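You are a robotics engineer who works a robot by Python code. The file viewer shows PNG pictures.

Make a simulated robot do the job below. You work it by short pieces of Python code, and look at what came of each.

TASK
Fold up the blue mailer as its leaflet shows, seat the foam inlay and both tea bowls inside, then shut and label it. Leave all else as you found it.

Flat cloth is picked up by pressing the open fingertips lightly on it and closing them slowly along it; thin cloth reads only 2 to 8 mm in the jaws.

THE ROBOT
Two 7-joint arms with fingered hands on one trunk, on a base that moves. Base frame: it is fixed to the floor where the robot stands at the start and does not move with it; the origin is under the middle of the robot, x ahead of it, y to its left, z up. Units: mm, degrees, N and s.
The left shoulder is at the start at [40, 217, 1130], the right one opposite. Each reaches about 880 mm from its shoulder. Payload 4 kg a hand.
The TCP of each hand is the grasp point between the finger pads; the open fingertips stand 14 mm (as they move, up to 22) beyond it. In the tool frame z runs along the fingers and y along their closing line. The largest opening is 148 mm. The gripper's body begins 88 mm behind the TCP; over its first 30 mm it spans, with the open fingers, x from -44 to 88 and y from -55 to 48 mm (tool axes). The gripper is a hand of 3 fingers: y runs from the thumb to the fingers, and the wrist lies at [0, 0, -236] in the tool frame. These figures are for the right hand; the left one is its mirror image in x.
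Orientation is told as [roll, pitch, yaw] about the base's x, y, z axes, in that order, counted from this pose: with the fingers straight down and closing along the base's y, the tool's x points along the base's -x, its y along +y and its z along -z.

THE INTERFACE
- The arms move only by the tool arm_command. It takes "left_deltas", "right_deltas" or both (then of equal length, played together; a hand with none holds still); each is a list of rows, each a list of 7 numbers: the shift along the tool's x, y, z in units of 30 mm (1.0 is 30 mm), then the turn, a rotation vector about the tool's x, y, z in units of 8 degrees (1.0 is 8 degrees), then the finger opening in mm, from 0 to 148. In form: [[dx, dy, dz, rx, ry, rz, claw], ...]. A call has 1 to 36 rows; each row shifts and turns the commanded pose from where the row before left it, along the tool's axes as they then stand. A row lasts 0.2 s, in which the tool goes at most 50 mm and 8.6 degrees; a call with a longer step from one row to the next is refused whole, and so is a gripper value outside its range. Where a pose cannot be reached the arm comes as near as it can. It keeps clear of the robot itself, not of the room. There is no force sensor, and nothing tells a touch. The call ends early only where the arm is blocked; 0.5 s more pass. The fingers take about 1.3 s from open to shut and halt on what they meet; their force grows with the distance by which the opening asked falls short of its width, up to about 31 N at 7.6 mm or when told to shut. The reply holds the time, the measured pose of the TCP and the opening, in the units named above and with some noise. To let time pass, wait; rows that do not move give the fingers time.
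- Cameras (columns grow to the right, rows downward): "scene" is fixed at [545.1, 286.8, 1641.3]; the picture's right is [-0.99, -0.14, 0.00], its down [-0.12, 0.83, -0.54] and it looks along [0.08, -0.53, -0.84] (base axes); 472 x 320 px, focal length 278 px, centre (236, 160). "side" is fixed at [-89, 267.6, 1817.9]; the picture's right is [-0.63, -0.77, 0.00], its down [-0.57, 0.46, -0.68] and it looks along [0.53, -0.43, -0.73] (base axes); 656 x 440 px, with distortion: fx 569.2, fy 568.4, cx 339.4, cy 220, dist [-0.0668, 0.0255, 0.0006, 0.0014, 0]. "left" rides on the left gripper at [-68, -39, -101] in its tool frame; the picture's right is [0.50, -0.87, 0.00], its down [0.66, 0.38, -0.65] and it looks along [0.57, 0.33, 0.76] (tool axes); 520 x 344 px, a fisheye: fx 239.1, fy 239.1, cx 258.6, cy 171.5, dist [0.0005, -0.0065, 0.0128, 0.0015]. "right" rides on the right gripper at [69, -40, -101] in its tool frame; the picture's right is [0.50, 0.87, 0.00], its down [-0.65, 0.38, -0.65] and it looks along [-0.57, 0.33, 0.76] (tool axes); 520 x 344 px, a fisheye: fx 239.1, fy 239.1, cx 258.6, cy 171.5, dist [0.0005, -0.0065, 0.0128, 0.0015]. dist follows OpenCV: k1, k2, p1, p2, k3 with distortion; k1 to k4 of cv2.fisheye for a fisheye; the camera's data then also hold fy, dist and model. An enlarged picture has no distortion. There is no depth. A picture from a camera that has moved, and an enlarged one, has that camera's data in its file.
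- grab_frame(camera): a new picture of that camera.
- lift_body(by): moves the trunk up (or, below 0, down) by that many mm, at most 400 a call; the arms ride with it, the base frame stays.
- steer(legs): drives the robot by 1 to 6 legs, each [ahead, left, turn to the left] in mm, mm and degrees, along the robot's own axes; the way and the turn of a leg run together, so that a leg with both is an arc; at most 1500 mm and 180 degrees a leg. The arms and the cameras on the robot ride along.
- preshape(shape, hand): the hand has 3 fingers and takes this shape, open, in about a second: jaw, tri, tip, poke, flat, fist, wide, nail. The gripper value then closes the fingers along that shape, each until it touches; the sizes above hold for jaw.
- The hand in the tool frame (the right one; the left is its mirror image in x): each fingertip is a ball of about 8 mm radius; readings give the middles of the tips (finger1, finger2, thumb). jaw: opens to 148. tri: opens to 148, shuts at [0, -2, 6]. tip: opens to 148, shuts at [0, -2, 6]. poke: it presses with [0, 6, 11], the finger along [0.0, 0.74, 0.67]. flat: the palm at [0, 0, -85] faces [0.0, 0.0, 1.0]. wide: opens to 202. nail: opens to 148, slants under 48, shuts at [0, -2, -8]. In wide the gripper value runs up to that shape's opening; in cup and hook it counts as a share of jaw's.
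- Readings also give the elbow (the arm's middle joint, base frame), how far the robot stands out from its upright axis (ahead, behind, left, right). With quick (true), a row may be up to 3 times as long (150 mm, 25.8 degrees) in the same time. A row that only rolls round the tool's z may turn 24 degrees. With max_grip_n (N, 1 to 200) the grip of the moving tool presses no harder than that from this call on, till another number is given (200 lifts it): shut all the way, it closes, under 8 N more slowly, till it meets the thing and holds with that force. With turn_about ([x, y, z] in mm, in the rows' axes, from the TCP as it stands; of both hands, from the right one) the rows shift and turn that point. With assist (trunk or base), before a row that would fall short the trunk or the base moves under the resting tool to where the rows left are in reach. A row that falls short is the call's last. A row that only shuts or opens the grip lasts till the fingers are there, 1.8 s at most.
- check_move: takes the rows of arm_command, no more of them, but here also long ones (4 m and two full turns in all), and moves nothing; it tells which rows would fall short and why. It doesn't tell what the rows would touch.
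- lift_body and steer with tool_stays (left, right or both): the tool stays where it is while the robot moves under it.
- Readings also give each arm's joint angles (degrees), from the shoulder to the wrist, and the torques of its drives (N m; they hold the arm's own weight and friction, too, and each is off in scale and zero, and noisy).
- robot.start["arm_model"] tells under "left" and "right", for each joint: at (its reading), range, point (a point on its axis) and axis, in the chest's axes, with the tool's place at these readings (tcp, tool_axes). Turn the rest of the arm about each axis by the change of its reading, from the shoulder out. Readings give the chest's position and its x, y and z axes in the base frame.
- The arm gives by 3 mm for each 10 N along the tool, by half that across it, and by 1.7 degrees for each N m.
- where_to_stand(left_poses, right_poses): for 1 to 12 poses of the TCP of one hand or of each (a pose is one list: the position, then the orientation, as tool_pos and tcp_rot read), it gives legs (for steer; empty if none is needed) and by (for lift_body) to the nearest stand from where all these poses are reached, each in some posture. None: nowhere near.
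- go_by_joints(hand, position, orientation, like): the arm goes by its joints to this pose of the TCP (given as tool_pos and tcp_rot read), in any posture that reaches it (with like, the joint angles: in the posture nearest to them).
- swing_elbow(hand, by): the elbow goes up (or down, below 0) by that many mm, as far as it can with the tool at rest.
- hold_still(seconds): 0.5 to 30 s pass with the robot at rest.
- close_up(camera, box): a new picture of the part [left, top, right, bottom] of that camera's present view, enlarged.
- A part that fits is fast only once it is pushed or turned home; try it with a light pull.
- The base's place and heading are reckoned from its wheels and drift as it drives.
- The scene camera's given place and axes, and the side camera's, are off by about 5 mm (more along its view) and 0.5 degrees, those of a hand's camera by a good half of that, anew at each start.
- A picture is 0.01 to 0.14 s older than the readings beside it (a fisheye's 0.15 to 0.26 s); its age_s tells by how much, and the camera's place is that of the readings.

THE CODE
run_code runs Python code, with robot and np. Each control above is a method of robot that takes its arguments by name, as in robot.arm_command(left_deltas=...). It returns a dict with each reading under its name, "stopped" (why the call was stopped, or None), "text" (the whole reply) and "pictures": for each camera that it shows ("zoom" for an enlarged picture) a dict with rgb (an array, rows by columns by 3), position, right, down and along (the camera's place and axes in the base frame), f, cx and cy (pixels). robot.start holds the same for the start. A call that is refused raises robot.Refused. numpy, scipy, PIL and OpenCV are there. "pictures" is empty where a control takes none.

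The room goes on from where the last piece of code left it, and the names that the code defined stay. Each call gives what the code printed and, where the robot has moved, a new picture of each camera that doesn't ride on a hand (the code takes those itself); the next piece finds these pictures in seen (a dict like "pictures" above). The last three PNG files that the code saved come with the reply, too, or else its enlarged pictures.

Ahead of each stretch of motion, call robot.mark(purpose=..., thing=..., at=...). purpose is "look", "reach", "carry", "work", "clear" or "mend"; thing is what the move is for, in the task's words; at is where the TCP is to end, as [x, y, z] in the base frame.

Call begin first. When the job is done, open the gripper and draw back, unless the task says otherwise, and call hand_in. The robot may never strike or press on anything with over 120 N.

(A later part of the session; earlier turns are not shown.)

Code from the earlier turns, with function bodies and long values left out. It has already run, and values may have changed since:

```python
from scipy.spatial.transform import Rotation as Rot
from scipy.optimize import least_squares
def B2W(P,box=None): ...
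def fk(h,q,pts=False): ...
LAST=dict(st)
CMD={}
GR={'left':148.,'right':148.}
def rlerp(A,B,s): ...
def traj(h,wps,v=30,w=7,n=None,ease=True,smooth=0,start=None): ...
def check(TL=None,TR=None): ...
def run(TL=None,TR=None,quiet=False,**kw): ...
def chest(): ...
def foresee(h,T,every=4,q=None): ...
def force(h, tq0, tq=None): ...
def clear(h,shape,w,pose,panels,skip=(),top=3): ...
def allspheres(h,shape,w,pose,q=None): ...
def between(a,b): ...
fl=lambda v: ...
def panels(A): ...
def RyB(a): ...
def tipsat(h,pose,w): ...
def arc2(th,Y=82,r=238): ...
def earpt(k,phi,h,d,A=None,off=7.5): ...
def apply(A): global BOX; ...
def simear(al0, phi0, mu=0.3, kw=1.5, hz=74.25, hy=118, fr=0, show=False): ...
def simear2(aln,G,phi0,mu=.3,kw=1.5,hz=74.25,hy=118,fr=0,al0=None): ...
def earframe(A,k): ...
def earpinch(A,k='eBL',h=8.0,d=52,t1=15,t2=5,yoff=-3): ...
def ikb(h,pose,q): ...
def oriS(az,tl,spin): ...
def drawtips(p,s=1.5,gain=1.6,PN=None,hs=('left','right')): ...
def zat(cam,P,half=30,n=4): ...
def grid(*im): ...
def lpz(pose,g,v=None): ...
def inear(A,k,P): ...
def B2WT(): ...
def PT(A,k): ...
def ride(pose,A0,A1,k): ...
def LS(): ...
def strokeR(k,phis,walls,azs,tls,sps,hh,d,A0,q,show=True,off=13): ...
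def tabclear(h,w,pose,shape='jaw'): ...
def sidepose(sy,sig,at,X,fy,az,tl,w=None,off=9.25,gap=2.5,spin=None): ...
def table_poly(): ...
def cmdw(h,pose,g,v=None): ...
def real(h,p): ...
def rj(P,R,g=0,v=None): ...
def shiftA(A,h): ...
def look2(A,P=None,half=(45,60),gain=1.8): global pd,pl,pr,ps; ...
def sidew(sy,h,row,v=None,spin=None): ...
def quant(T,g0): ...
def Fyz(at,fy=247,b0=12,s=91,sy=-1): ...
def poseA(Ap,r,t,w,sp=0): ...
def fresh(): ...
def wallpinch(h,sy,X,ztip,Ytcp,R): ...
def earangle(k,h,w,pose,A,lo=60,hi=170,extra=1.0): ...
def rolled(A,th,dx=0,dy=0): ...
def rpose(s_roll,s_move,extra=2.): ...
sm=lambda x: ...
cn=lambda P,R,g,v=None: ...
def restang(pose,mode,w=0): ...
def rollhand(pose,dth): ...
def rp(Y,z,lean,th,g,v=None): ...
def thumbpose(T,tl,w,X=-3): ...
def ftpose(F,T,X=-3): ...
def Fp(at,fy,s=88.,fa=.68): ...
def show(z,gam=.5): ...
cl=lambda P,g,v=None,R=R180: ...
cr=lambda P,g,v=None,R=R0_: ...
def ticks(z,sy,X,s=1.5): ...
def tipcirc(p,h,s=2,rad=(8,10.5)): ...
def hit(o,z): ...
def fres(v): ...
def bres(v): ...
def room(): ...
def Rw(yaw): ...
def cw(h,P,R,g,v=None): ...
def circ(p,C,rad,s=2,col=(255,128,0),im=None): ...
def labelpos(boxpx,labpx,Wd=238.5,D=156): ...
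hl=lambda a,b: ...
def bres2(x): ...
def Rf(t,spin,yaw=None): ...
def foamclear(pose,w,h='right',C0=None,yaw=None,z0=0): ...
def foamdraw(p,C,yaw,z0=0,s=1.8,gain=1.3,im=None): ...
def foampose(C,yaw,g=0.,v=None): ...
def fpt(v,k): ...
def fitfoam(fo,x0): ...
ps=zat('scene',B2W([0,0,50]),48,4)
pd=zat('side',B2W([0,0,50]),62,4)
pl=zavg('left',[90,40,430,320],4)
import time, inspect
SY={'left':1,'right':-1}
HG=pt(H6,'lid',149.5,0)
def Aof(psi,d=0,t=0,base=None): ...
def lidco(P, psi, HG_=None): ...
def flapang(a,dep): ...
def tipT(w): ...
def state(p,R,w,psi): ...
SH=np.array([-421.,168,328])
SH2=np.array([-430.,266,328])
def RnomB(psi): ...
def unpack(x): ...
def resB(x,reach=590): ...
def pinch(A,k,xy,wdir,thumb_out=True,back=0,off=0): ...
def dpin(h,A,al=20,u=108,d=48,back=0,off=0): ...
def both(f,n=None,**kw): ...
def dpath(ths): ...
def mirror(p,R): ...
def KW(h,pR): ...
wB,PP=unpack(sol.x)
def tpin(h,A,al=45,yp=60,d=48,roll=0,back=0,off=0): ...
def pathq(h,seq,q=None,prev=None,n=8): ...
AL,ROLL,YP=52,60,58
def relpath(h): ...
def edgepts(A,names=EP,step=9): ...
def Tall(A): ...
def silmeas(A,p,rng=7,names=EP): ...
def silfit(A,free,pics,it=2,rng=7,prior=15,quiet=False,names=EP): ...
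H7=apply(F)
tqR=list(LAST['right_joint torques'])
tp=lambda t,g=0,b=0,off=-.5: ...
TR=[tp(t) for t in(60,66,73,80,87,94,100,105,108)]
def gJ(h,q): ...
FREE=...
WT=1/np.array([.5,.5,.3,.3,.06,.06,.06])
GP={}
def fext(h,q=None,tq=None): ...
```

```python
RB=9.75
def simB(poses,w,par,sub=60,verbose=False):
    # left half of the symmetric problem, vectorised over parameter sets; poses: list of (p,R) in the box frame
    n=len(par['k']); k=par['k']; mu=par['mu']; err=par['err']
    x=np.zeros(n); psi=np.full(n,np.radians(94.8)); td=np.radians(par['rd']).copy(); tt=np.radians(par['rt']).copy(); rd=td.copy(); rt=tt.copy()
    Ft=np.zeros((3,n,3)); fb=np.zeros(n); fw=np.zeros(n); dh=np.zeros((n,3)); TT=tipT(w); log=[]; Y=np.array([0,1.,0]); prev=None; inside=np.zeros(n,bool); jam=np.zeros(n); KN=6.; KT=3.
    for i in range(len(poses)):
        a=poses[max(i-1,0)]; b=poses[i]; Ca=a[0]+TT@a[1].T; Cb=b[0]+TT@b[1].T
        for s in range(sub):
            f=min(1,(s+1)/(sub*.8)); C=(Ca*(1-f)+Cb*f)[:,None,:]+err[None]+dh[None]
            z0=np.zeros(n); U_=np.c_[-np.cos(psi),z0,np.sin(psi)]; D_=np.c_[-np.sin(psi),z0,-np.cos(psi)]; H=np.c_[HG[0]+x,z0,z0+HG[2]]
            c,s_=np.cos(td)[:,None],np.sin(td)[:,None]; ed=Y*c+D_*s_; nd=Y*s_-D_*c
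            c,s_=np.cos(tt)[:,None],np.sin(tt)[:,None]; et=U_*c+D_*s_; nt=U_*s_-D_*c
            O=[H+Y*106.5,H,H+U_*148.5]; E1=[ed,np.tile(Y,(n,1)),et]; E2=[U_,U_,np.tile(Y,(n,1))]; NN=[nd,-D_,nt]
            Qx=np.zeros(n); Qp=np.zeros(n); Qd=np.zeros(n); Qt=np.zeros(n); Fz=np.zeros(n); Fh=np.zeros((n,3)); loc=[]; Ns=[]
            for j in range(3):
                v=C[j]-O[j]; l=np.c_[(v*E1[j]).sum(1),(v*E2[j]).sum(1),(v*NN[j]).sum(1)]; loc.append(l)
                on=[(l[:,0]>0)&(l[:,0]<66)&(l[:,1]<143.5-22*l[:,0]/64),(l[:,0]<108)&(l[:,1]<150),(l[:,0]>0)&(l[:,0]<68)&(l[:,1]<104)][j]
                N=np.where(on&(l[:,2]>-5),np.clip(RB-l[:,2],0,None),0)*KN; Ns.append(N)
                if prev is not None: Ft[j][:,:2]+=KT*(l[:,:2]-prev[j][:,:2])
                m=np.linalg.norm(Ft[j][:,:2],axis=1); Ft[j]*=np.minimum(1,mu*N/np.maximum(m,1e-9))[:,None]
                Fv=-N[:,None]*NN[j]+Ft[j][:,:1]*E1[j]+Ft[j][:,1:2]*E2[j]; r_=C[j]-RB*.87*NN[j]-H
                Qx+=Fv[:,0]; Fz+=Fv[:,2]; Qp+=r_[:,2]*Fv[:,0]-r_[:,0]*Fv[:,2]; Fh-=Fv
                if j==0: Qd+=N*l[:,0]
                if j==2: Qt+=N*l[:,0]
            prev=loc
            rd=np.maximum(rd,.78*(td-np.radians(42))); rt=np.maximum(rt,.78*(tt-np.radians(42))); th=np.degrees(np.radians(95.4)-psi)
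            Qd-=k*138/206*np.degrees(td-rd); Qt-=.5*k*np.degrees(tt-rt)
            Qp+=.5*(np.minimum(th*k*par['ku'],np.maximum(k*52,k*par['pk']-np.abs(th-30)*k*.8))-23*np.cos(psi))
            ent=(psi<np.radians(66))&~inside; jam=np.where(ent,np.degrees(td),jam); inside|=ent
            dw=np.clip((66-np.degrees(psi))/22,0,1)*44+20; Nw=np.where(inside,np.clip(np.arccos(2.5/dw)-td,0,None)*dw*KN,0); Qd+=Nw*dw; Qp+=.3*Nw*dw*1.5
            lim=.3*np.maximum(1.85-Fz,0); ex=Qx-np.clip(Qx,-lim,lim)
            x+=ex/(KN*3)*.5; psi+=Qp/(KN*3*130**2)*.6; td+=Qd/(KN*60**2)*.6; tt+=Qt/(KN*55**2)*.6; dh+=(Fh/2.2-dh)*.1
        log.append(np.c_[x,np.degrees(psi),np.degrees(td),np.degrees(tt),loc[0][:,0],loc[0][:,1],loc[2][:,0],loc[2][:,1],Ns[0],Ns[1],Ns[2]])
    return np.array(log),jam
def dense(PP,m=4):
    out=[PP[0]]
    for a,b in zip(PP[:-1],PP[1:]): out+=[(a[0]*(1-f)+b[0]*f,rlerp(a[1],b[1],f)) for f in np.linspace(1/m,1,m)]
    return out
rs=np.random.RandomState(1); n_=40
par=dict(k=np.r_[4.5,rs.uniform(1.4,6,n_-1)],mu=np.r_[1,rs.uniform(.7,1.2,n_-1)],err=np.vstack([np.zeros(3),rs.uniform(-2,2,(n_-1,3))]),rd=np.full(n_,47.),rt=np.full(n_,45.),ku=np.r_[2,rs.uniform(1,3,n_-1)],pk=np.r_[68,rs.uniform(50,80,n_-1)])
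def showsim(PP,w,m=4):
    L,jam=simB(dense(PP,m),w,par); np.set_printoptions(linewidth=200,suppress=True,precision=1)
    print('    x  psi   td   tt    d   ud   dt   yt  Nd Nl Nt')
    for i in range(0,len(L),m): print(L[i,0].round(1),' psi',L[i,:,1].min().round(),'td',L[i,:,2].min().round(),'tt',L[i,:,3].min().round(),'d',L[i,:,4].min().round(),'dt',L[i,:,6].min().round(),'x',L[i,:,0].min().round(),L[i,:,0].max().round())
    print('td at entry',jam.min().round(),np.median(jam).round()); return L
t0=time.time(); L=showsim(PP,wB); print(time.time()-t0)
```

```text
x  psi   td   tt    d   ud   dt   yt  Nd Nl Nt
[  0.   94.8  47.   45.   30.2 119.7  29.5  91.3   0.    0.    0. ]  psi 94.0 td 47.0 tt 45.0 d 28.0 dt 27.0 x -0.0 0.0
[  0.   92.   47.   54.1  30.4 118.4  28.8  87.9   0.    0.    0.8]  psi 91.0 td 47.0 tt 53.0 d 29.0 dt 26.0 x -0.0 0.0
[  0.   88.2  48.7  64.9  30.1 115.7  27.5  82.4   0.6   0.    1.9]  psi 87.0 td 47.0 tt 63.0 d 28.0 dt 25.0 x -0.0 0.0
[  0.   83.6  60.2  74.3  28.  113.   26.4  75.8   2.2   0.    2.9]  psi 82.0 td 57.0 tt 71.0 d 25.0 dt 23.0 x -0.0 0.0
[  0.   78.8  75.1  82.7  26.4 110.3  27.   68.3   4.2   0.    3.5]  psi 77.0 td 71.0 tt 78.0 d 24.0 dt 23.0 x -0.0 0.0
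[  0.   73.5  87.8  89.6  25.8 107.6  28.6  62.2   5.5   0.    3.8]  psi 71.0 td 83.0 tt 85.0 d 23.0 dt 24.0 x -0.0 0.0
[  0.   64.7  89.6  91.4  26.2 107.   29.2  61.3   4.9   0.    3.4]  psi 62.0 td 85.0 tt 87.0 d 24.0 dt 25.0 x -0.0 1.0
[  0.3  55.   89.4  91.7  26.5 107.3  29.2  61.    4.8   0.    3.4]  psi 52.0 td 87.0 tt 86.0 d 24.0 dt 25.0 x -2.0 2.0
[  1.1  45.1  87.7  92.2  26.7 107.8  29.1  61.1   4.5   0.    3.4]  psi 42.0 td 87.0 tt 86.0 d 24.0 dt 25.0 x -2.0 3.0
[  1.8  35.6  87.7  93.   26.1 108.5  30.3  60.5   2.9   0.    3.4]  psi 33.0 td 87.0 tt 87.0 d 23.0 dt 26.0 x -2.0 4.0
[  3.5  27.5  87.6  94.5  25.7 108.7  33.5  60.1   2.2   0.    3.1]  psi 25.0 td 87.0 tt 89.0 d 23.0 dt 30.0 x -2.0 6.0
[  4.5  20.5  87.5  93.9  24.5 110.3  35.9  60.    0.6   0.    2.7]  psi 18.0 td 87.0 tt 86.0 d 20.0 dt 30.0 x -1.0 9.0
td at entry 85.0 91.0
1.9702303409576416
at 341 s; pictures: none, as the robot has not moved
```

```python
SCH=[(95,39,None,None),(95,48,None,None),(94,60,None,None),(92,73,None,None),(89,86,None,None),(85,97,None,None),(78,98,None,60),(70,98,0,76),(60,98,0,92),(50,97,0,102),(40,97,0,104),(31,96,0,104),(24,95,0,104)]
def resB(x,reach=600):
    w,PP=unpack(x); r=[]; S=[state(p,R,w,s[0]) for (p,R),s in zip(PP,SCH)]; pos=lambda v: max(v,0)
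    for i,((p,R),s,st) in enumerate(zip(PP,SCH,S)):
        psi,td,gap,tt=s
        r+=[(st['td']-td)*2,pos(st['d']-42)*2,pos(34-st['d'])*2,pos(st['ud']-(141.5-22*st['d']/64-12))*2,pos(75-st['ud'])*2]
        r+=[(st['gap']-gap)*2 if gap is not None else pos(2-st['gap'])*3]
        if gap is not None: r+=[pos(st['yl']-95)*2,pos(45-st['yl'])*2,pos(st['ul']-138)*2,pos(85-st['ul'])*2]
        if tt is not None: r+=[(st['tt']-tt)*(2 if tt>100 else .4),pos(st['yt']-90)*2,pos(32-st['yt'])*2]
        else: r+=[pos(st['tt']-(43 if i<4 else 50))*2]
        r+=[pos(st['dt']-48)*2,pos(33-st['dt'])*2]
        Tt=p+tipT(w)@R.T; r+=[pos(88-Tt[0,2])*2,pos(88-Tt[2,2])*2]
        wr=p-236*R[:,2]; r+=[pos(np.linalg.norm(wr-SH)-reach)*.5,pos(np.linalg.norm(wr-SH2)-reach)*.5,pos(110-wr[1])*.3,pos(-140-wr[0])*.3]
        if i:
            s0=S[i-1]
            r+=[(st['d']-s0['d'])*1.5,(st['ud']-s0['ud'])*1.5]
            if tt is not None: r+=[(st['dt']-s0['dt'])*.7,(st['yt']-s0['yt'])*.1,pos(s0['tt']-st['tt'])]
            if gap is not None and SCH[i-1][2] is not None: r+=[(st['ul']-s0['ul'])*.2,(st['yl']-s0['yl'])*.2]
            r+=list(Rot.from_matrix(R@PP[i-1][1].T).as_rotvec(degrees=True)*.2)
        if 0<i<len(PP)-1:
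            r+=list((PP[i+1][0]-2*p+PP[i-1][0])*.15); r+=list((Rot.from_matrix(PP[i+1][1]@R.T).as_rotvec(degrees=True)-Rot.from_matrix(R@PP[i-1][1].T).as_rotvec(degrees=True))*.4)
    return np.array(r)
def showB(x):
    w,PP=unpack(x); print('w',w)
    for (p,R),s in zip(PP,SCH):
        st=state(p,R,w,s[0]); wr=p-236*R[:,2]; print(s[0],{k:round(float(v)) for k,v in st.items()},p.round(0),wr.round(0),round(np.linalg.norm(wr-SH)))
    return w,PP
sol2=least_squares(resB,np.r_[72,np.zeros(6*len(SCH))],max_nfev=45); print(sol2.cost)
w2,PP2=showB(sol2.x); L=showsim(PP2,w2)
```

```text
40.027284561079966
w 73.35884797345216
95 {'td': 39, 'd': 37, 'ud': 117, 'ul': 133, 'yl': 127, 'gap': 49, 'tt': 9, 'dt': 37, 'yt': 115} [112. 133. 219.] [146. 355. 293.] 598
95 {'td': 48, 'd': 37, 'ud': 117, 'ul': 132, 'yl': 120, 'gap': 43, 'tt': 18, 'dt': 36, 'yt': 110} [107. 128. 220.] [151. 347. 297.] 600
94 {'td': 60, 'd': 37, 'ud': 117, 'ul': 130, 'yl': 111, 'gap': 36, 'tt': 28, 'dt': 36, 'yt': 102} [ 98. 121. 219.] [154. 336. 299.] 600
92 {'td': 73, 'd': 37, 'ud': 117, 'ul': 127, 'yl': 99, 'gap': 29, 'tt': 36, 'dt': 36, 'yt': 93} [ 88. 112. 218.] [159. 320. 302.] 600
89 {'td': 86, 'd': 37, 'ud': 117, 'ul': 122, 'yl': 85, 'gap': 23, 'tt': 42, 'dt': 35, 'yt': 81} [ 77. 100. 216.] [164. 299. 308.] 600
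85 {'td': 97, 'd': 37, 'ud': 117, 'ul': 117, 'yl': 70, 'gap': 18, 'tt': 50, 'dt': 34, 'yt': 68} [ 64.  88. 212.] [170. 270. 319.] 600
78 {'td': 98, 'd': 37, 'ud': 117, 'ul': 109, 'yl': 59, 'gap': 9, 'tt': 62, 'dt': 34, 'yt': 59} [ 44.  80. 204.] [169. 231. 336.] 593
70 {'td': 98, 'd': 38, 'ud': 117, 'ul': 100, 'yl': 53, 'gap': 1, 'tt': 78, 'dt': 34, 'yt': 51} [ 24.  75. 191.] [148. 189. 356.] 570
60 {'td': 98, 'd': 37, 'ud': 116, 'ul': 94, 'yl': 54, 'gap': 0, 'tt': 91, 'dt': 33, 'yt': 46} [  7.  73. 175.] [ 92. 167. 373.] 515
50 {'td': 97, 'd': 37, 'ud': 116, 'ul': 89, 'yl': 57, 'gap': 0, 'tt': 102, 'dt': 33, 'yt': 43} [ -8.  72. 157.] [ 34. 152. 375.] 458
40 {'td': 97, 'd': 36, 'ud': 116, 'ul': 88, 'yl': 57, 'gap': 0, 'tt': 104, 'dt': 33, 'yt': 42} [-20.  72. 140.] [-18. 148. 363.] 405
31 {'td': 96, 'd': 36, 'ud': 117, 'ul': 88, 'yl': 58, 'gap': 0, 'tt': 104, 'dt': 33, 'yt': 43} [-29.  73. 123.] [-61. 147. 345.] 361
24 {'td': 95, 'd': 36, 'ud': 117, 'ul': 88, 'yl': 58, 'gap': 0, 'tt': 104, 'dt': 33, 'yt': 43} [-34.  73. 109.] [-93. 147. 325.] 328
    x  psi   td   tt    d   ud   dt   yt  Nd Nl Nt
[  0.   94.8  47.   45.   35.1 116.8  23.7 114.9   0.    0.    0. ]  psi 95.0 td 47.0 tt 45.0 d 33.0 dt 21.0 x 0.0 0.0
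[  0.   94.8  47.5  45.   36.9 116.8  27.8 109.9   0.1   0.    0. ]  psi 94.0 td 47.0 tt 45.0 d 35.0 dt 25.0 x 0.0 0.0
[ -0.2  93.6  57.9  45.   36.7 116.9  30.5 103.1   1.2   0.    0. ]  psi 93.0 td 56.0 tt 45.0 d 35.0 dt 28.0 x -1.0 0.0
[ -0.9  92.   70.2  45.   36.8 116.8  33.2  93.8   2.2   0.    0. ]  psi 92.0 td 68.0 tt 45.0 d 35.0 dt 31.0 x -2.0 -0.0
[ -1.8  89.6  82.7  45.   36.9 116.6  34.9  82.3   3.2   0.    0. ]  psi 89.0 td 80.0 tt 45.0 d 35.0 dt 33.0 x -4.0 -0.0
[ -2.2  86.   92.6  50.5  37.1 116.5  34.7  70.    4.2   0.    0.4]  psi 86.0 td 90.0 tt 47.0 d 35.0 dt 32.0 x -5.0 -0.0
[ -2.7  79.2  93.3  62.2  37.2 116.5  33.9  61.7   4.1   0.    1.1]  psi 79.0 td 90.0 tt 59.0 d 35.0 dt 31.0 x -5.0 -1.0
[ -2.7  71.   92.7  76.9  37.2 116.5  33.8  54.2   4.    0.    2.2]  psi 71.0 td 90.0 tt 74.0 d 35.0 dt 31.0 x -5.0 -1.0
[ -2.7  61.5  92.1  90.3  37.5 116.3  34.   48.9   3.8   0.    3.1]  psi 61.0 td 90.0 tt 88.0 d 36.0 dt 31.0 x -5.0 -1.0
[ -2.6  51.5  90.9 100.5  37.8 116.1  34.4  46.1   3.6   0.    3.7]  psi 51.0 td 89.0 tt 98.0 d 36.0 dt 32.0 x -5.0 -1.0
[ -1.8  41.4  91.1 102.6  37.8 116.3  34.7  45.2   3.5   0.    3.5]  psi 40.0 td 89.0 tt 100.0 d 36.0 dt 32.0 x -5.0 -0.0
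[ -1.   32.2  90.7 102.4  37.6 116.6  34.6  45.4   3.5   1.4   3.4]  psi 31.0 td 88.0 tt 100.0 d 36.0 dt 32.0 x -5.0 1.0
[ -0.5  25.   90.3 102.2  37.4 116.9  34.6  45.6   3.5   1.8   3.5]  psi 24.0 td 88.0 tt 99.0 d 36.0 dt 32.0 x -5.0 1.0
td at entry 90.0 93.0
at 341 s; pictures: none, as the robot has not moved
```

```python
SCH=[(95,39,None,None),(95,48,None,None),(94,60,None,None),(92,74,None,None),(89,88,None,None),(85,100,None,None),(78,102,None,60),(70,102,0,76),(60,102,0,92),(50,101,0,103),(40,101,0,106),(31,100,0,106),(25,99,0,106),(20,93,0,105),(15,80,0,99)]
src=inspect.getsource(resB)
src=src.replace("pos(34-st['d'])*2","pos((34 if psi>22 else 14)-st['d'])*2").replace("r+=[(st['d']-s0['d'])*1.5,(st['ud']-s0['ud'])*1.5]","r+=[(st['d']-s0['d'])*(1.5 if psi>22 else .1),(st['ud']-s0['ud'])*(1.5 if psi>22 else .2)]").replace("pos(33-st['dt'])*2","pos((34 if psi>22 else 26)-st['dt'])*2").replace("pos(88-Tt[0,2])*2","pos(89-Tt[0,2])*3").replace("(st['ul']-s0['ul'])*.2,(st['yl']-s0['yl'])*.2","(st['ul']-s0['ul'])*(.2 if psi>35 else 1.5),(st['yl']-s0['yl'])*(.2 if psi>35 else .7)")
exec(src)
x1=np.r_[sol2.x,sol2.x[-6:],sol2.x[-6:]]
sol3=least_squares(resB,x1,max_nfev=45); print(sol3.cost)
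w3,PP3=showB(sol3.x); L=showsim(PP3,w3)
for (p,R),s,l in zip(PP3,SCH,L[::4,0]):
    A=Aof(l[1],l[2],l[3],H7); a=KW('left',(p,R)); b=KW('right',(p,R))
    print(s[0],clear('left','jaw',w3,a,panels(A),skip=[('Tt',['dL']),('At',['lid']),('Bt',['tuck'])],top=2),between(allspheres('left','jaw',w3,a),allspheres('right','jaw',w3,b)))
```

```text
68.70806797333475
w 69.39143379143462
95 {'td': 39, 'd': 35, 'ud': 117, 'ul': 135, 'yl': 127, 'gap': 46, 'tt': 10, 'dt': 36, 'yt': 118} [112. 134. 220.] [143. 360. 281.] 598
95 {'td': 48, 'd': 35, 'ud': 117, 'ul': 135, 'yl': 121, 'gap': 41, 'tt': 19, 'dt': 36, 'yt': 114} [107. 129. 220.] [148. 352. 285.] 600
94 {'td': 60, 'd': 35, 'ud': 117, 'ul': 133, 'yl': 112, 'gap': 34, 'tt': 29, 'dt': 36, 'yt': 106} [ 98. 123. 220.] [152. 342. 289.] 600
92 {'td': 74, 'd': 35, 'ud': 117, 'ul': 130, 'yl': 100, 'gap': 28, 'tt': 36, 'dt': 36, 'yt': 97} [ 88. 113. 219.] [157. 326. 293.] 600
89 {'td': 88, 'd': 35, 'ud': 117, 'ul': 126, 'yl': 86, 'gap': 22, 'tt': 43, 'dt': 36, 'yt': 84} [ 76. 101. 217.] [163. 304. 300.] 600
85 {'td': 100, 'd': 35, 'ud': 118, 'ul': 121, 'yl': 70, 'gap': 16, 'tt': 50, 'dt': 35, 'yt': 71} [ 64.  88. 214.] [170. 274. 314.] 600
78 {'td': 102, 'd': 35, 'ud': 117, 'ul': 113, 'yl': 59, 'gap': 8, 'tt': 62, 'dt': 34, 'yt': 61} [ 44.  80. 206.] [167. 235. 336.] 592
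70 {'td': 102, 'd': 36, 'ud': 117, 'ul': 105, 'yl': 53, 'gap': 1, 'tt': 78, 'dt': 35, 'yt': 53} [ 24.  75. 193.] [142. 192. 360.] 564
60 {'td': 102, 'd': 35, 'ud': 116, 'ul': 98, 'yl': 54, 'gap': 0, 'tt': 91, 'dt': 34, 'yt': 47} [  6.  72. 176.] [ 84. 168. 377.] 508
50 {'td': 101, 'd': 35, 'ud': 116, 'ul': 93, 'yl': 56, 'gap': 0, 'tt': 103, 'dt': 34, 'yt': 44} [ -9.  72. 158.] [ 24. 151. 378.] 449
40 {'td': 101, 'd': 35, 'ud': 116, 'ul': 91, 'yl': 57, 'gap': 0, 'tt': 106, 'dt': 34, 'yt': 43} [-21.  72. 140.] [-28. 145. 364.] 395
31 {'td': 100, 'd': 34, 'ud': 116, 'ul': 91, 'yl': 57, 'gap': 0, 'tt': 106, 'dt': 34, 'yt': 44} [-30.  72. 123.] [-70. 145. 344.] 352
25 {'td': 99, 'd': 34, 'ud': 116, 'ul': 91, 'yl': 57, 'gap': -1, 'tt': 106, 'dt': 33, 'yt': 45} [-34.  73. 111.] [-94. 144. 328.] 328
20 {'td': 93, 'd': 26, 'ud': 118, 'ul': 90, 'yl': 57, 'gap': 0, 'tt': 105, 'dt': 30, 'yt': 49} [-36.  75. 105.] [-99. 128. 326.] 325
15 {'td': 80, 'd': 18, 'ud': 119, 'ul': 89, 'yl': 57, 'gap': 1, 'tt': 102, 'dt': 26, 'yt': 54} [-37.  78. 100.] [-101.  106.  325.] 326
    x  psi   td   tt    d   ud   dt   yt  Nd Nl Nt
[  0.   94.8  47.   45.   33.1 117.5  23.7 118.4   0.    0.    0. ]  psi 95.0 td 47.0 tt 45.0 d 31.0 dt 21.0 x 0.0 0.0
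[  0.   94.8  47.4  45.   34.9 117.5  27.6 113.6   0.1   0.    0. ]  psi 94.0 td 47.0 tt 45.0 d 33.0 dt 25.0 x 0.0 0.0
[ -0.2  93.6  57.6  45.   34.7 117.6  30.3 107.2   1.3   0.    0. ]  psi 93.0 td 55.0 tt 45.0 d 33.0 dt 28.0 x -1.0 0.0
[ -1.   92.   70.8  45.   34.7 117.5  33.2  97.8   2.5   0.    0. ]  psi 92.0 td 69.0 tt 45.0 d 33.0 dt 31.0 x -2.0 -0.0
[ -1.9  89.7  84.1  45.   34.9 117.3  35.1  86.1   3.6   0.    0. ]  psi 89.0 td 81.0 tt 45.0 d 33.0 dt 33.0 x -4.0 -0.0
[ -2.3  86.   94.9  50.8  35.1 117.2  35.2  73.4   4.7   0.    0.4]  psi 86.0 td 92.0 tt 47.0 d 33.0 dt 33.0 x -5.0 -0.0
[ -2.6  79.2  96.6  62.2  35.3 117.1  34.6  64.1   4.6   0.    1.1]  psi 79.0 td 93.0 tt 59.0 d 33.0 dt 32.0 x -5.0 -1.0
[ -2.6  71.   96.1  76.7  35.2 117.   34.7  56.2   4.5   0.    2.1]  psi 70.0 td 93.0 tt 74.0 d 33.0 dt 32.0 x -5.0 -1.0
[ -2.6  61.4  95.3  90.1  35.5 116.8  35.   50.6   4.3   0.    3. ]  psi 61.0 td 92.0 tt 87.0 d 34.0 dt 32.0 x -5.0 -1.0
[ -2.3  51.5  94.1 100.9  35.9 116.4  35.5  47.5   4.1   0.    3.5]  psi 51.0 td 92.0 tt 98.0 d 34.0 dt 33.0 x -5.0 -1.0
[ -1.2  41.3  94.4 103.3  35.9 116.8  35.6  46.4   4.    1.3   3.3]  psi 40.0 td 92.0 tt 100.0 d 34.0 dt 33.0 x -5.0 1.0
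[ -0.2  32.1  94.  102.8  35.7 117.2  35.4  46.6   4.    3.    3.3]  psi 31.0 td 92.0 tt 100.0 d 34.0 dt 33.0 x -5.0 2.0
[  0.4  26.1  93.5 102.1  35.2 117.5  35.2  47.1   4.    5.7   3.4]  psi 25.0 td 91.0 tt 99.0 d 34.0 dt 33.0 x -4.0 2.0
[  0.8  22.1  88.1  99.7  29.9 119.5  34.3  50.3   3.8   9.2   3.2]  psi 20.0 td 87.0 tt 94.0 d 27.0 dt 31.0 x -2.0 3.0
[  2.8  16.5  87.5  93.3  19.3 122.7  29.8  55.4   0.    5.6   2.9]  psi 15.0 td 87.0 tt 86.0 d 18.0 dt 27.0 x -0.0 5.0
td at entry 93.0 97.0
95 [(9.7, 'Td', 'dL'), (27.0, 'Tt', 'lid')] (220.8, 'Bt', 'At')
95 [(4.8, 'Td', 'dL'), (22.4, 'Bd', 'tuck')] (211.1, 'Bt', 'At')
94 [(5.0, 'Td', 'dL'), (15.8, 'Bd', 'tuck')] (197.0, 'Bt', 'At')
92 [(4.8, 'Td', 'dL'), (8.9, 'Bd', 'tuck')] (177.2, 'Bt', 'At')
89 [(3.9, 'Bd', 'tuck'), (4.4, 'Td', 'dL')] (152.7, 'Bt', 'At')
85 [(3.0, 'Bd', 'tuck'), (3.3, 'Td', 'dL')] (124.3, 'At', 'Bt')
78 [(2.3, 'Td', 'dL'), (3.7, 'Bd', 'tuck')] (102.2, 'At', 'Bt')
70 [(0.9, 'Td', 'dL'), (4.0, 'Bd', 'tuck')] (90.1, 'Bt', 'At')
60 [(0.0, 'Td', 'dL'), (3.4, 'Ad', 'lid')] (78.3, 'Bt', 'At')
50 [(-0.5, 'Td', 'dL'), (3.3, 'Bd', 'tuck')] (71.9, 'Bt', 'At')
40 [(-0.5, 'Td', 'dL'), (2.8, 'Bd', 'tuck')] (70.1, 'Bt', 'At')
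31 [(-0.1, 'Td', 'dL'), (2.5, 'Bd', 'tuck')] (71.4, 'Bt', 'At')
25 [(0.2, 'Td', 'dL'), (2.1, 'Bd', 'tuck')] (73.0, 'Bd', 'Ad')
20 [(0.8, 'Td', 'dL'), (1.5, 'Bd', 'tuck')] (80.1, 'Bd', 'Ad')
15 [(-0.2, 'Bd', 'tuck'), (4.8, 'Td', 'dL')] (83.5, 'Bm', 'Am')
at 341 s; pictures: none, as the robot has not moved
```

```python
WB=70
H8=dict(H7,tuck=46,dL=46,dR=48)
RT=[tp(107,22),tp(103,44),tp(96,44),tp(88,44),tp(80,44,0,-1),tp(72,44,0,-2),tp(65,44,1,-4),tp(60,44,7,-5),tp(57,44,21,-5),tp(55,44,40,-5)]
K0={h:KW(h,(PP3[0][0]+[0,3,0],PP3[0][1])) for h in SY}
Ra=RT[-1][1]; Rb=K0['right'][1]
wr=[cmdw('right',(B2W([48,-128,292]),rlerp(Ra,Rb,.14)),48,22),cmdw('right',(B2W([88,-160,266]),rlerp(Ra,Rb,.55)),62,22),cmdw('right',(B2W([110,-152,230]),rlerp(Ra,Rb,.9)),WB,18),cmdw('right',K0['right'],WB,10)]
T2=quant(traj('right',wr,start=RT[-1],smooth=1.2,w=8),44)
TR=RT+T2
TLb=traj('left',[cmdw('left',K0['left'],WB,8)],n=10); TLb=[(p,R,GR['left']) for p,R,g in TLb]
TL=[(CMD['left'][0],CMD['left'][1],GR['left'])]*(len(TR)-10)+TLb
print(len(TR),GR,check(TL,TR))
print([clear('right','jaw',t[2],(real('right',t[0]),t[1]),panels(H8),top=1)[0] for t in TR[6:]])
print([clear('left','jaw',t[2],(real('left',t[0]),t[1]),panels(H8),top=1)[0] for t in TLb])
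print(min(clear('right','jaw',t[2],(real('right',t[0]),t[1]),room(),top=1)[0] for t in TR))
foresee('right',TR,3)
```

```text
29 {'left': np.float64(69.0), 'right': 0} every row is in reach
left fingertips at the last pose, as now bent (base frame): [[627.0, -74.0, 1061.0], [675.0, -66.0, 1005.0], [604.0, -53.0, 995.0]]
right fingertips at the last pose, as now bent (base frame): [[634.0, -327.0, 1028.0], [642.0, -331.0, 1017.0], [631.0, -332.0, 1016.0]]
[(-3.5, 'Bt', 'tuck'), (0.7, 'Bt', 'tuck'), (5.0, 'Td', 'tuck'), (5.6, 'Tt', 'tuck'), (8.5, 'Tt', 'tuck'), (16.9, 'Tt', 'tuck'), (26.5, 'At', 'tuck'), (29.3, 'At', 'tuck'), (30.9, 'At', 'tuck'), (30.9, 'At', 'tuck'), (31.8, 'At', 'tuck'), (32.3, 'At', 'tuck'), (33.6, 'At', 'tuck'), (33.8, 'At', 'tuck'), (33.0, 'At', 'tuck'), (30.9, 'At', 'tuck'), (29.5, 'At', 'tuck'), (28.6, 'At', 'tuck'), (27.5, 'Tt', 'dR'), (23.2, 'Tt', 'dR'), (17.2, 'Tt', 'dR'), (11.1, 'Tt', 'dR'), (8.3, 'Tt', 'dR')]
[(20.5, 'Bt', 'tuck'), (20.5, 'Bt', 'tuck'), (20.7, 'Bt', 'tuck'), (20.2, 'Tt', 'dL'), (17.6, 'Tt', 'dL'), (15.0, 'Tt', 'dL'), (12.4, 'Tt', 'dL'), (9.9, 'Tt', 'dL'), (8.0, 'Tt', 'dL'), (7.2, 'Tt', 'dL')]
(125.3, 'wrist', 'table')
0 [  33.   58.  -47.  123. -164.   -1.   98.] 0.0 [ 235. -647.  967.]
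3 [  60.   66.  -71.  128. -164.   10.  120.] 0.0 [ 260. -670. 1055.]
6 [ 117.   61. -126.  124. -149.    3.  147.] 0.0 [ 287. -657. 1206.]
9 [ 140.   57. -147.  121. -153.  -12.  172.] 27.5 [ 260. -644. 1282.]
10 [ 142.   56. -147.  121. -150.  -15.  172.] 54.2 [ 257. -641. 1292.]
11 [ 147.   54. -147.  120. -145.  -20.  172.] 112.2 [ 248. -635. 1310.]
12 [ 152.   53. -147.  120. -141.  -25.  172.] 179.6 [ 234. -629. 1328.]
13 [ 155.   52. -147.  120. -139.  -29.  172.] 232.8 [ 225. -625. 1340.]
14 [ 157.   51. -147.  120. -136.  -32.  172.] 273.1 [ 222. -621. 1347.]
15 [ 157.   50. -147.  119. -134.  -36.  172.] 308.4 [ 222. -617. 1352.]
16 [ 157.   49. -147.  118. -132.  -39.  172.] 341.1 [ 223. -614. 1355.]
17 [ 157.   49. -147.  117. -130.  -43.  172.] 371.5 [ 225. -612. 1356.]
18 [ 156.   49. -147.  116. -129.  -46.  172.] 399.6 [ 228. -611. 1356.]
19 [ 155.   48. -147.  115. -127.  -49.  172.] 423.9 [ 232. -610. 1355.]
20 [ 153.   51. -147.  118. -128.  -47.  172.] 467.8 [ 238. -595. 1369.]
21 [ 151.   51. -147.  117. -126.  -49.  172.] 485.9 [ 246. -590. 1368.]
22 [ 148.   51. -147.  117. -124.  -50.  172.] 501.1 [ 255. -584. 1369.]
23 [ 146.   51. -147.  115. -121.  -52.  172.] 518.6 [ 261. -585. 1364.]
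24 [ 143.   50. -147.  115. -119.  -54.  172.] 528.1 [ 273. -582. 1358.]
25 [ 140.   50. -147.  114. -116.  -55.  172.] 536.9 [ 285. -578. 1354.]
26 [ 138.   49. -147.  114. -114.  -55.  172.] 547.4 [ 290. -578. 1349.]
27 [ 137.   49. -147.  114. -113.  -55.  172.] 553.1 [ 294. -578. 1346.]
28 [ 136.   49. -147.  114. -113.  -55.  172.] 556.8 [ 296. -578. 1344.]
at 341 s; pictures: scene, side
```

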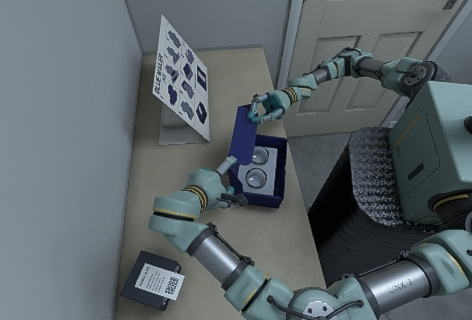

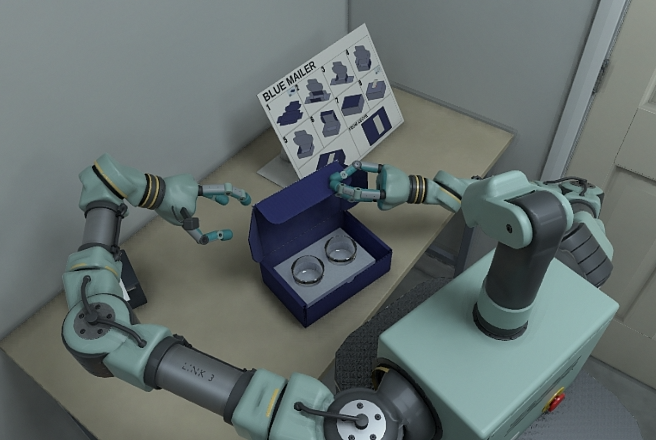

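```python
WB=69
RT2=RT+[tp(54,44,54,-5)]
robot.mark(purpose='clear',thing='tuck flap of the mailer lid',at=fl(RT2[-1][0]))
r=run(None,RT2)
look2(H8,P=[60,0,150],half=(60,90)); F=silfit(H8,['x','y','yaw','lid','dL','dR','tuck'],[ps,pd,pl],it=3,rng=9)
```

```text
left box [101.5 151.4 235.5] err [ 0.4 -0.9 -1.1] [ 0.3 -0.3  0.1] w 68.1 q [ 94.  34. -86.  67. -70.  97. 118.] tq [19.63, -1.06, 6.41, -0.71, 0.71, 0.41, -0.01]
right box [  39.4 -109.   282.9] err [ 0.7 -1.7 -0.5] [ 0.1 -0.  -0.2] w 44.1 q [ 81.  70. -68. 122. -86.  43.  72.] tq [12.02, 3.08, 7.21, -0.16, 0.16, -0.46, -0.05]
t 343.5 stopped None
{'x': 0.8, 'y': -1.1, 'yaw': -0.0, 'lid': 1.4, 'dL': 44.6, 'dR': 49.1, 'tuck': 51.4} n [139, 146, 123] med 0.35
at 343 s; pictures: scene, side, a.png, b.png, c.png
```

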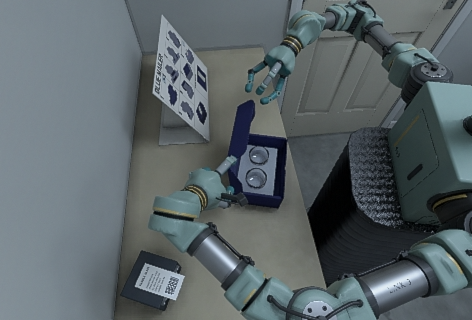

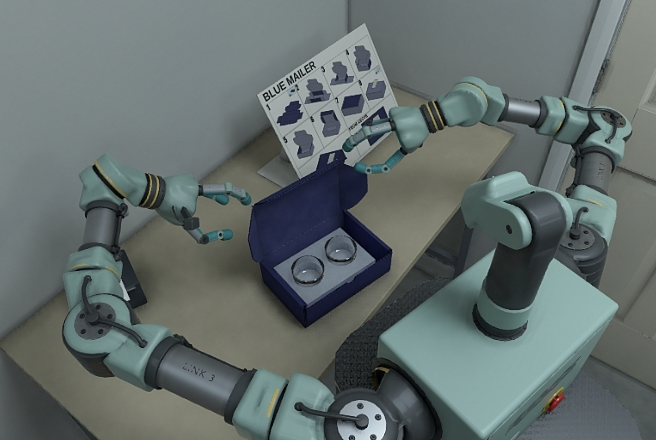

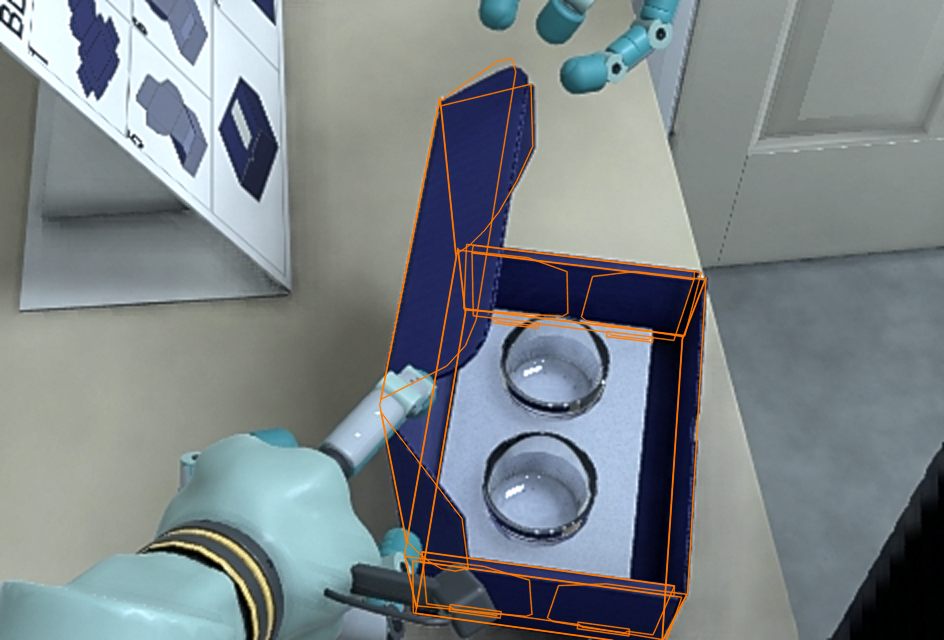

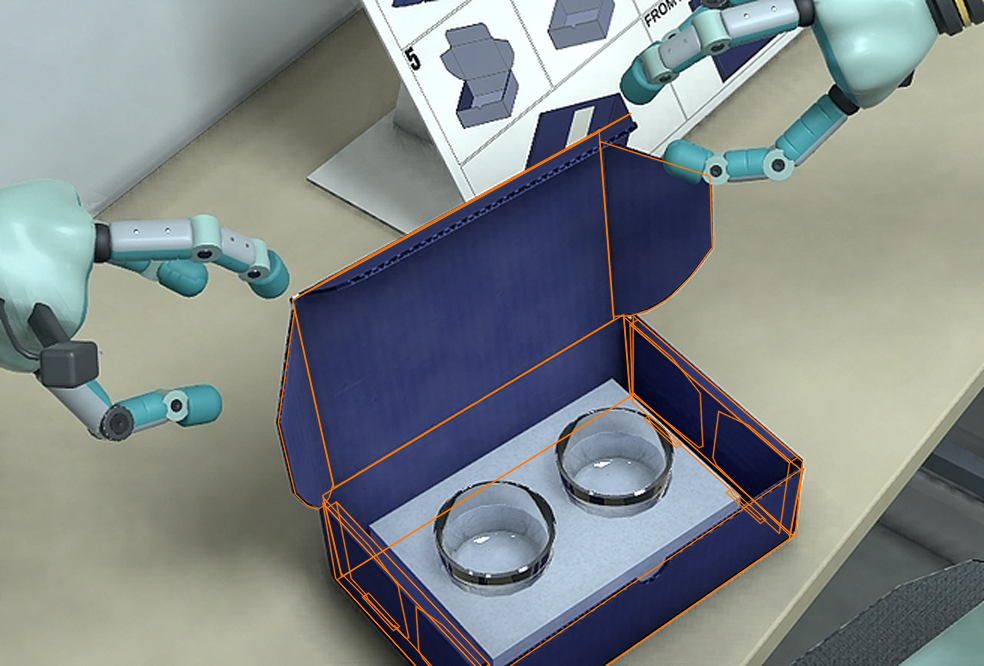

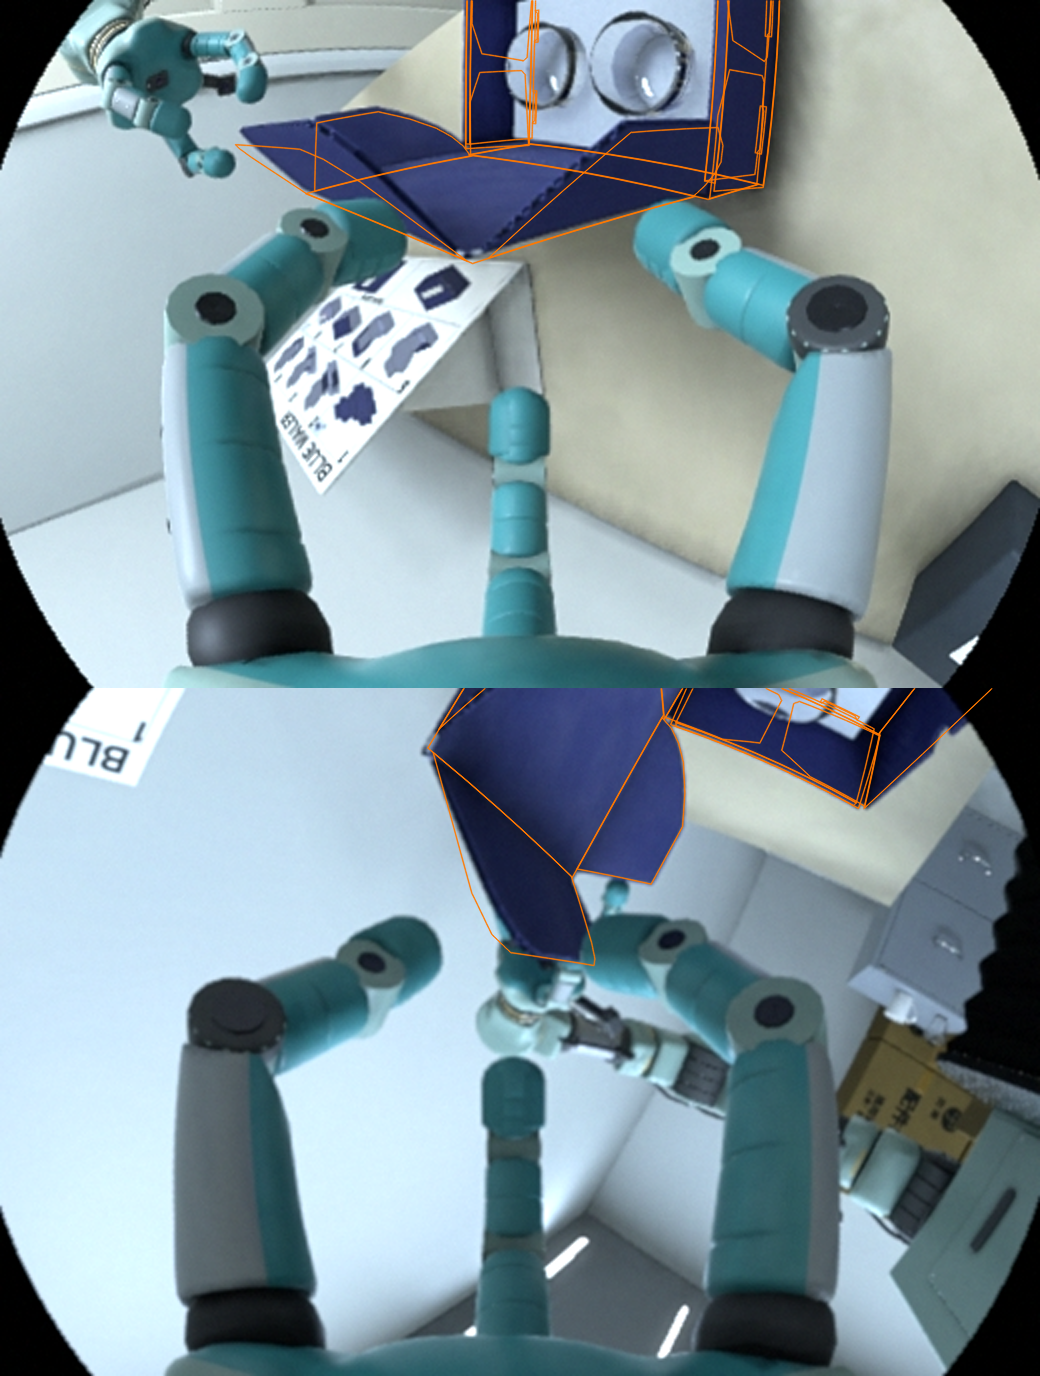

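```python
F=silfit(dict(H8,tuck=53),['x','y','yaw','lid','dL','dR','tuck'],[ps,pd],it=2,rng=9); H8=apply(F)
K0={h:KW(h,(PP3[0][0]+[0,3,0],PP3[0][1])) for h in SY}
Ra=CMD['right'][1]; Rb=K0['right'][1]
wr=[cmdw('right',(B2W([55,-132,288]),rlerp(Ra,Rb,.17)),50,22),cmdw('right',(B2W([88,-160,264]),rlerp(Ra,Rb,.55)),62,22),cmdw('right',(B2W([110,-152,230]),rlerp(Ra,Rb,.9)),WB,18),cmdw('right',K0['right'],WB,10)]
TR=quant(traj('right',wr,smooth=1.2,w=8),44)
TLb=traj('left',[cmdw('left',K0['left'],WB,8)],n=10)
TL=[(CMD['left'][0],CMD['left'][1],GR['left'])]*(len(TR)-10)+TLb
print(len(TR),check(TL,TR)); print([round(t[2]) for t in TR])
print(min(clear('right','jaw',t[2],(real('right',t[0]),t[1]),panels(H8),top=1)[0] for t in TR))
robot.mark(purpose='reach',thing='corners of the mailer lid',at=fl(TR[-1][0]))
r=run(TL,TR)
look2(H8,P=[60,0,150],half=(60,90))
```

```text
{'x': 0.9, 'y': 0.1, 'yaw': -0.1, 'lid': 1.4, 'dL': 45.9, 'dR': 48.2, 'tuck': 52.1} n [138, 147] med 0.2
BOX [ 523.5 -194.7   -0.1]
19 every row is in reach
left fingertips at the last pose, as now bent (base frame): [[628.0, -74.0, 1061.0], [677.0, -66.0, 1005.0], [605.0, -53.0, 995.0]]
right fingertips at the last pose, as now bent (base frame): [[631.0, -322.0, 1048.0], [665.0, -328.0, 1009.0], [614.0, -337.0, 1002.0]]
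[44, 44, 48, 48, 52, 52, 56, 56, 60, 60, 60, 64, 64, 64, 69, 69, 69, 69, 69]
(9.6, 'Tt', 'dR')
left box [112.8 135.  220.4] err [-0.9 -0.6  0.4] [ 0.2  0.1 -0. ] w 68.1 q [ 78.  37. -75.  69. -53.  82. 127.] tq [19.42, 0.74, 7.21, 1.05, 0.89, 0.33, 0.05]
right box [ 114.8 -139.8  218.7] err [ 0.8 -0.7 -1.3] [ 0.1 -0.  -0. ] w 68.5 q [ 81.  44. -80.  55. -56. 105. 107.] tq [18.28, 2.07, 6.16, 1.25, 0.97, 0.42, 0.11]
t 347.6 stopped None
at 348 s; pictures: scene, side, a.png, b.png, c.png
```

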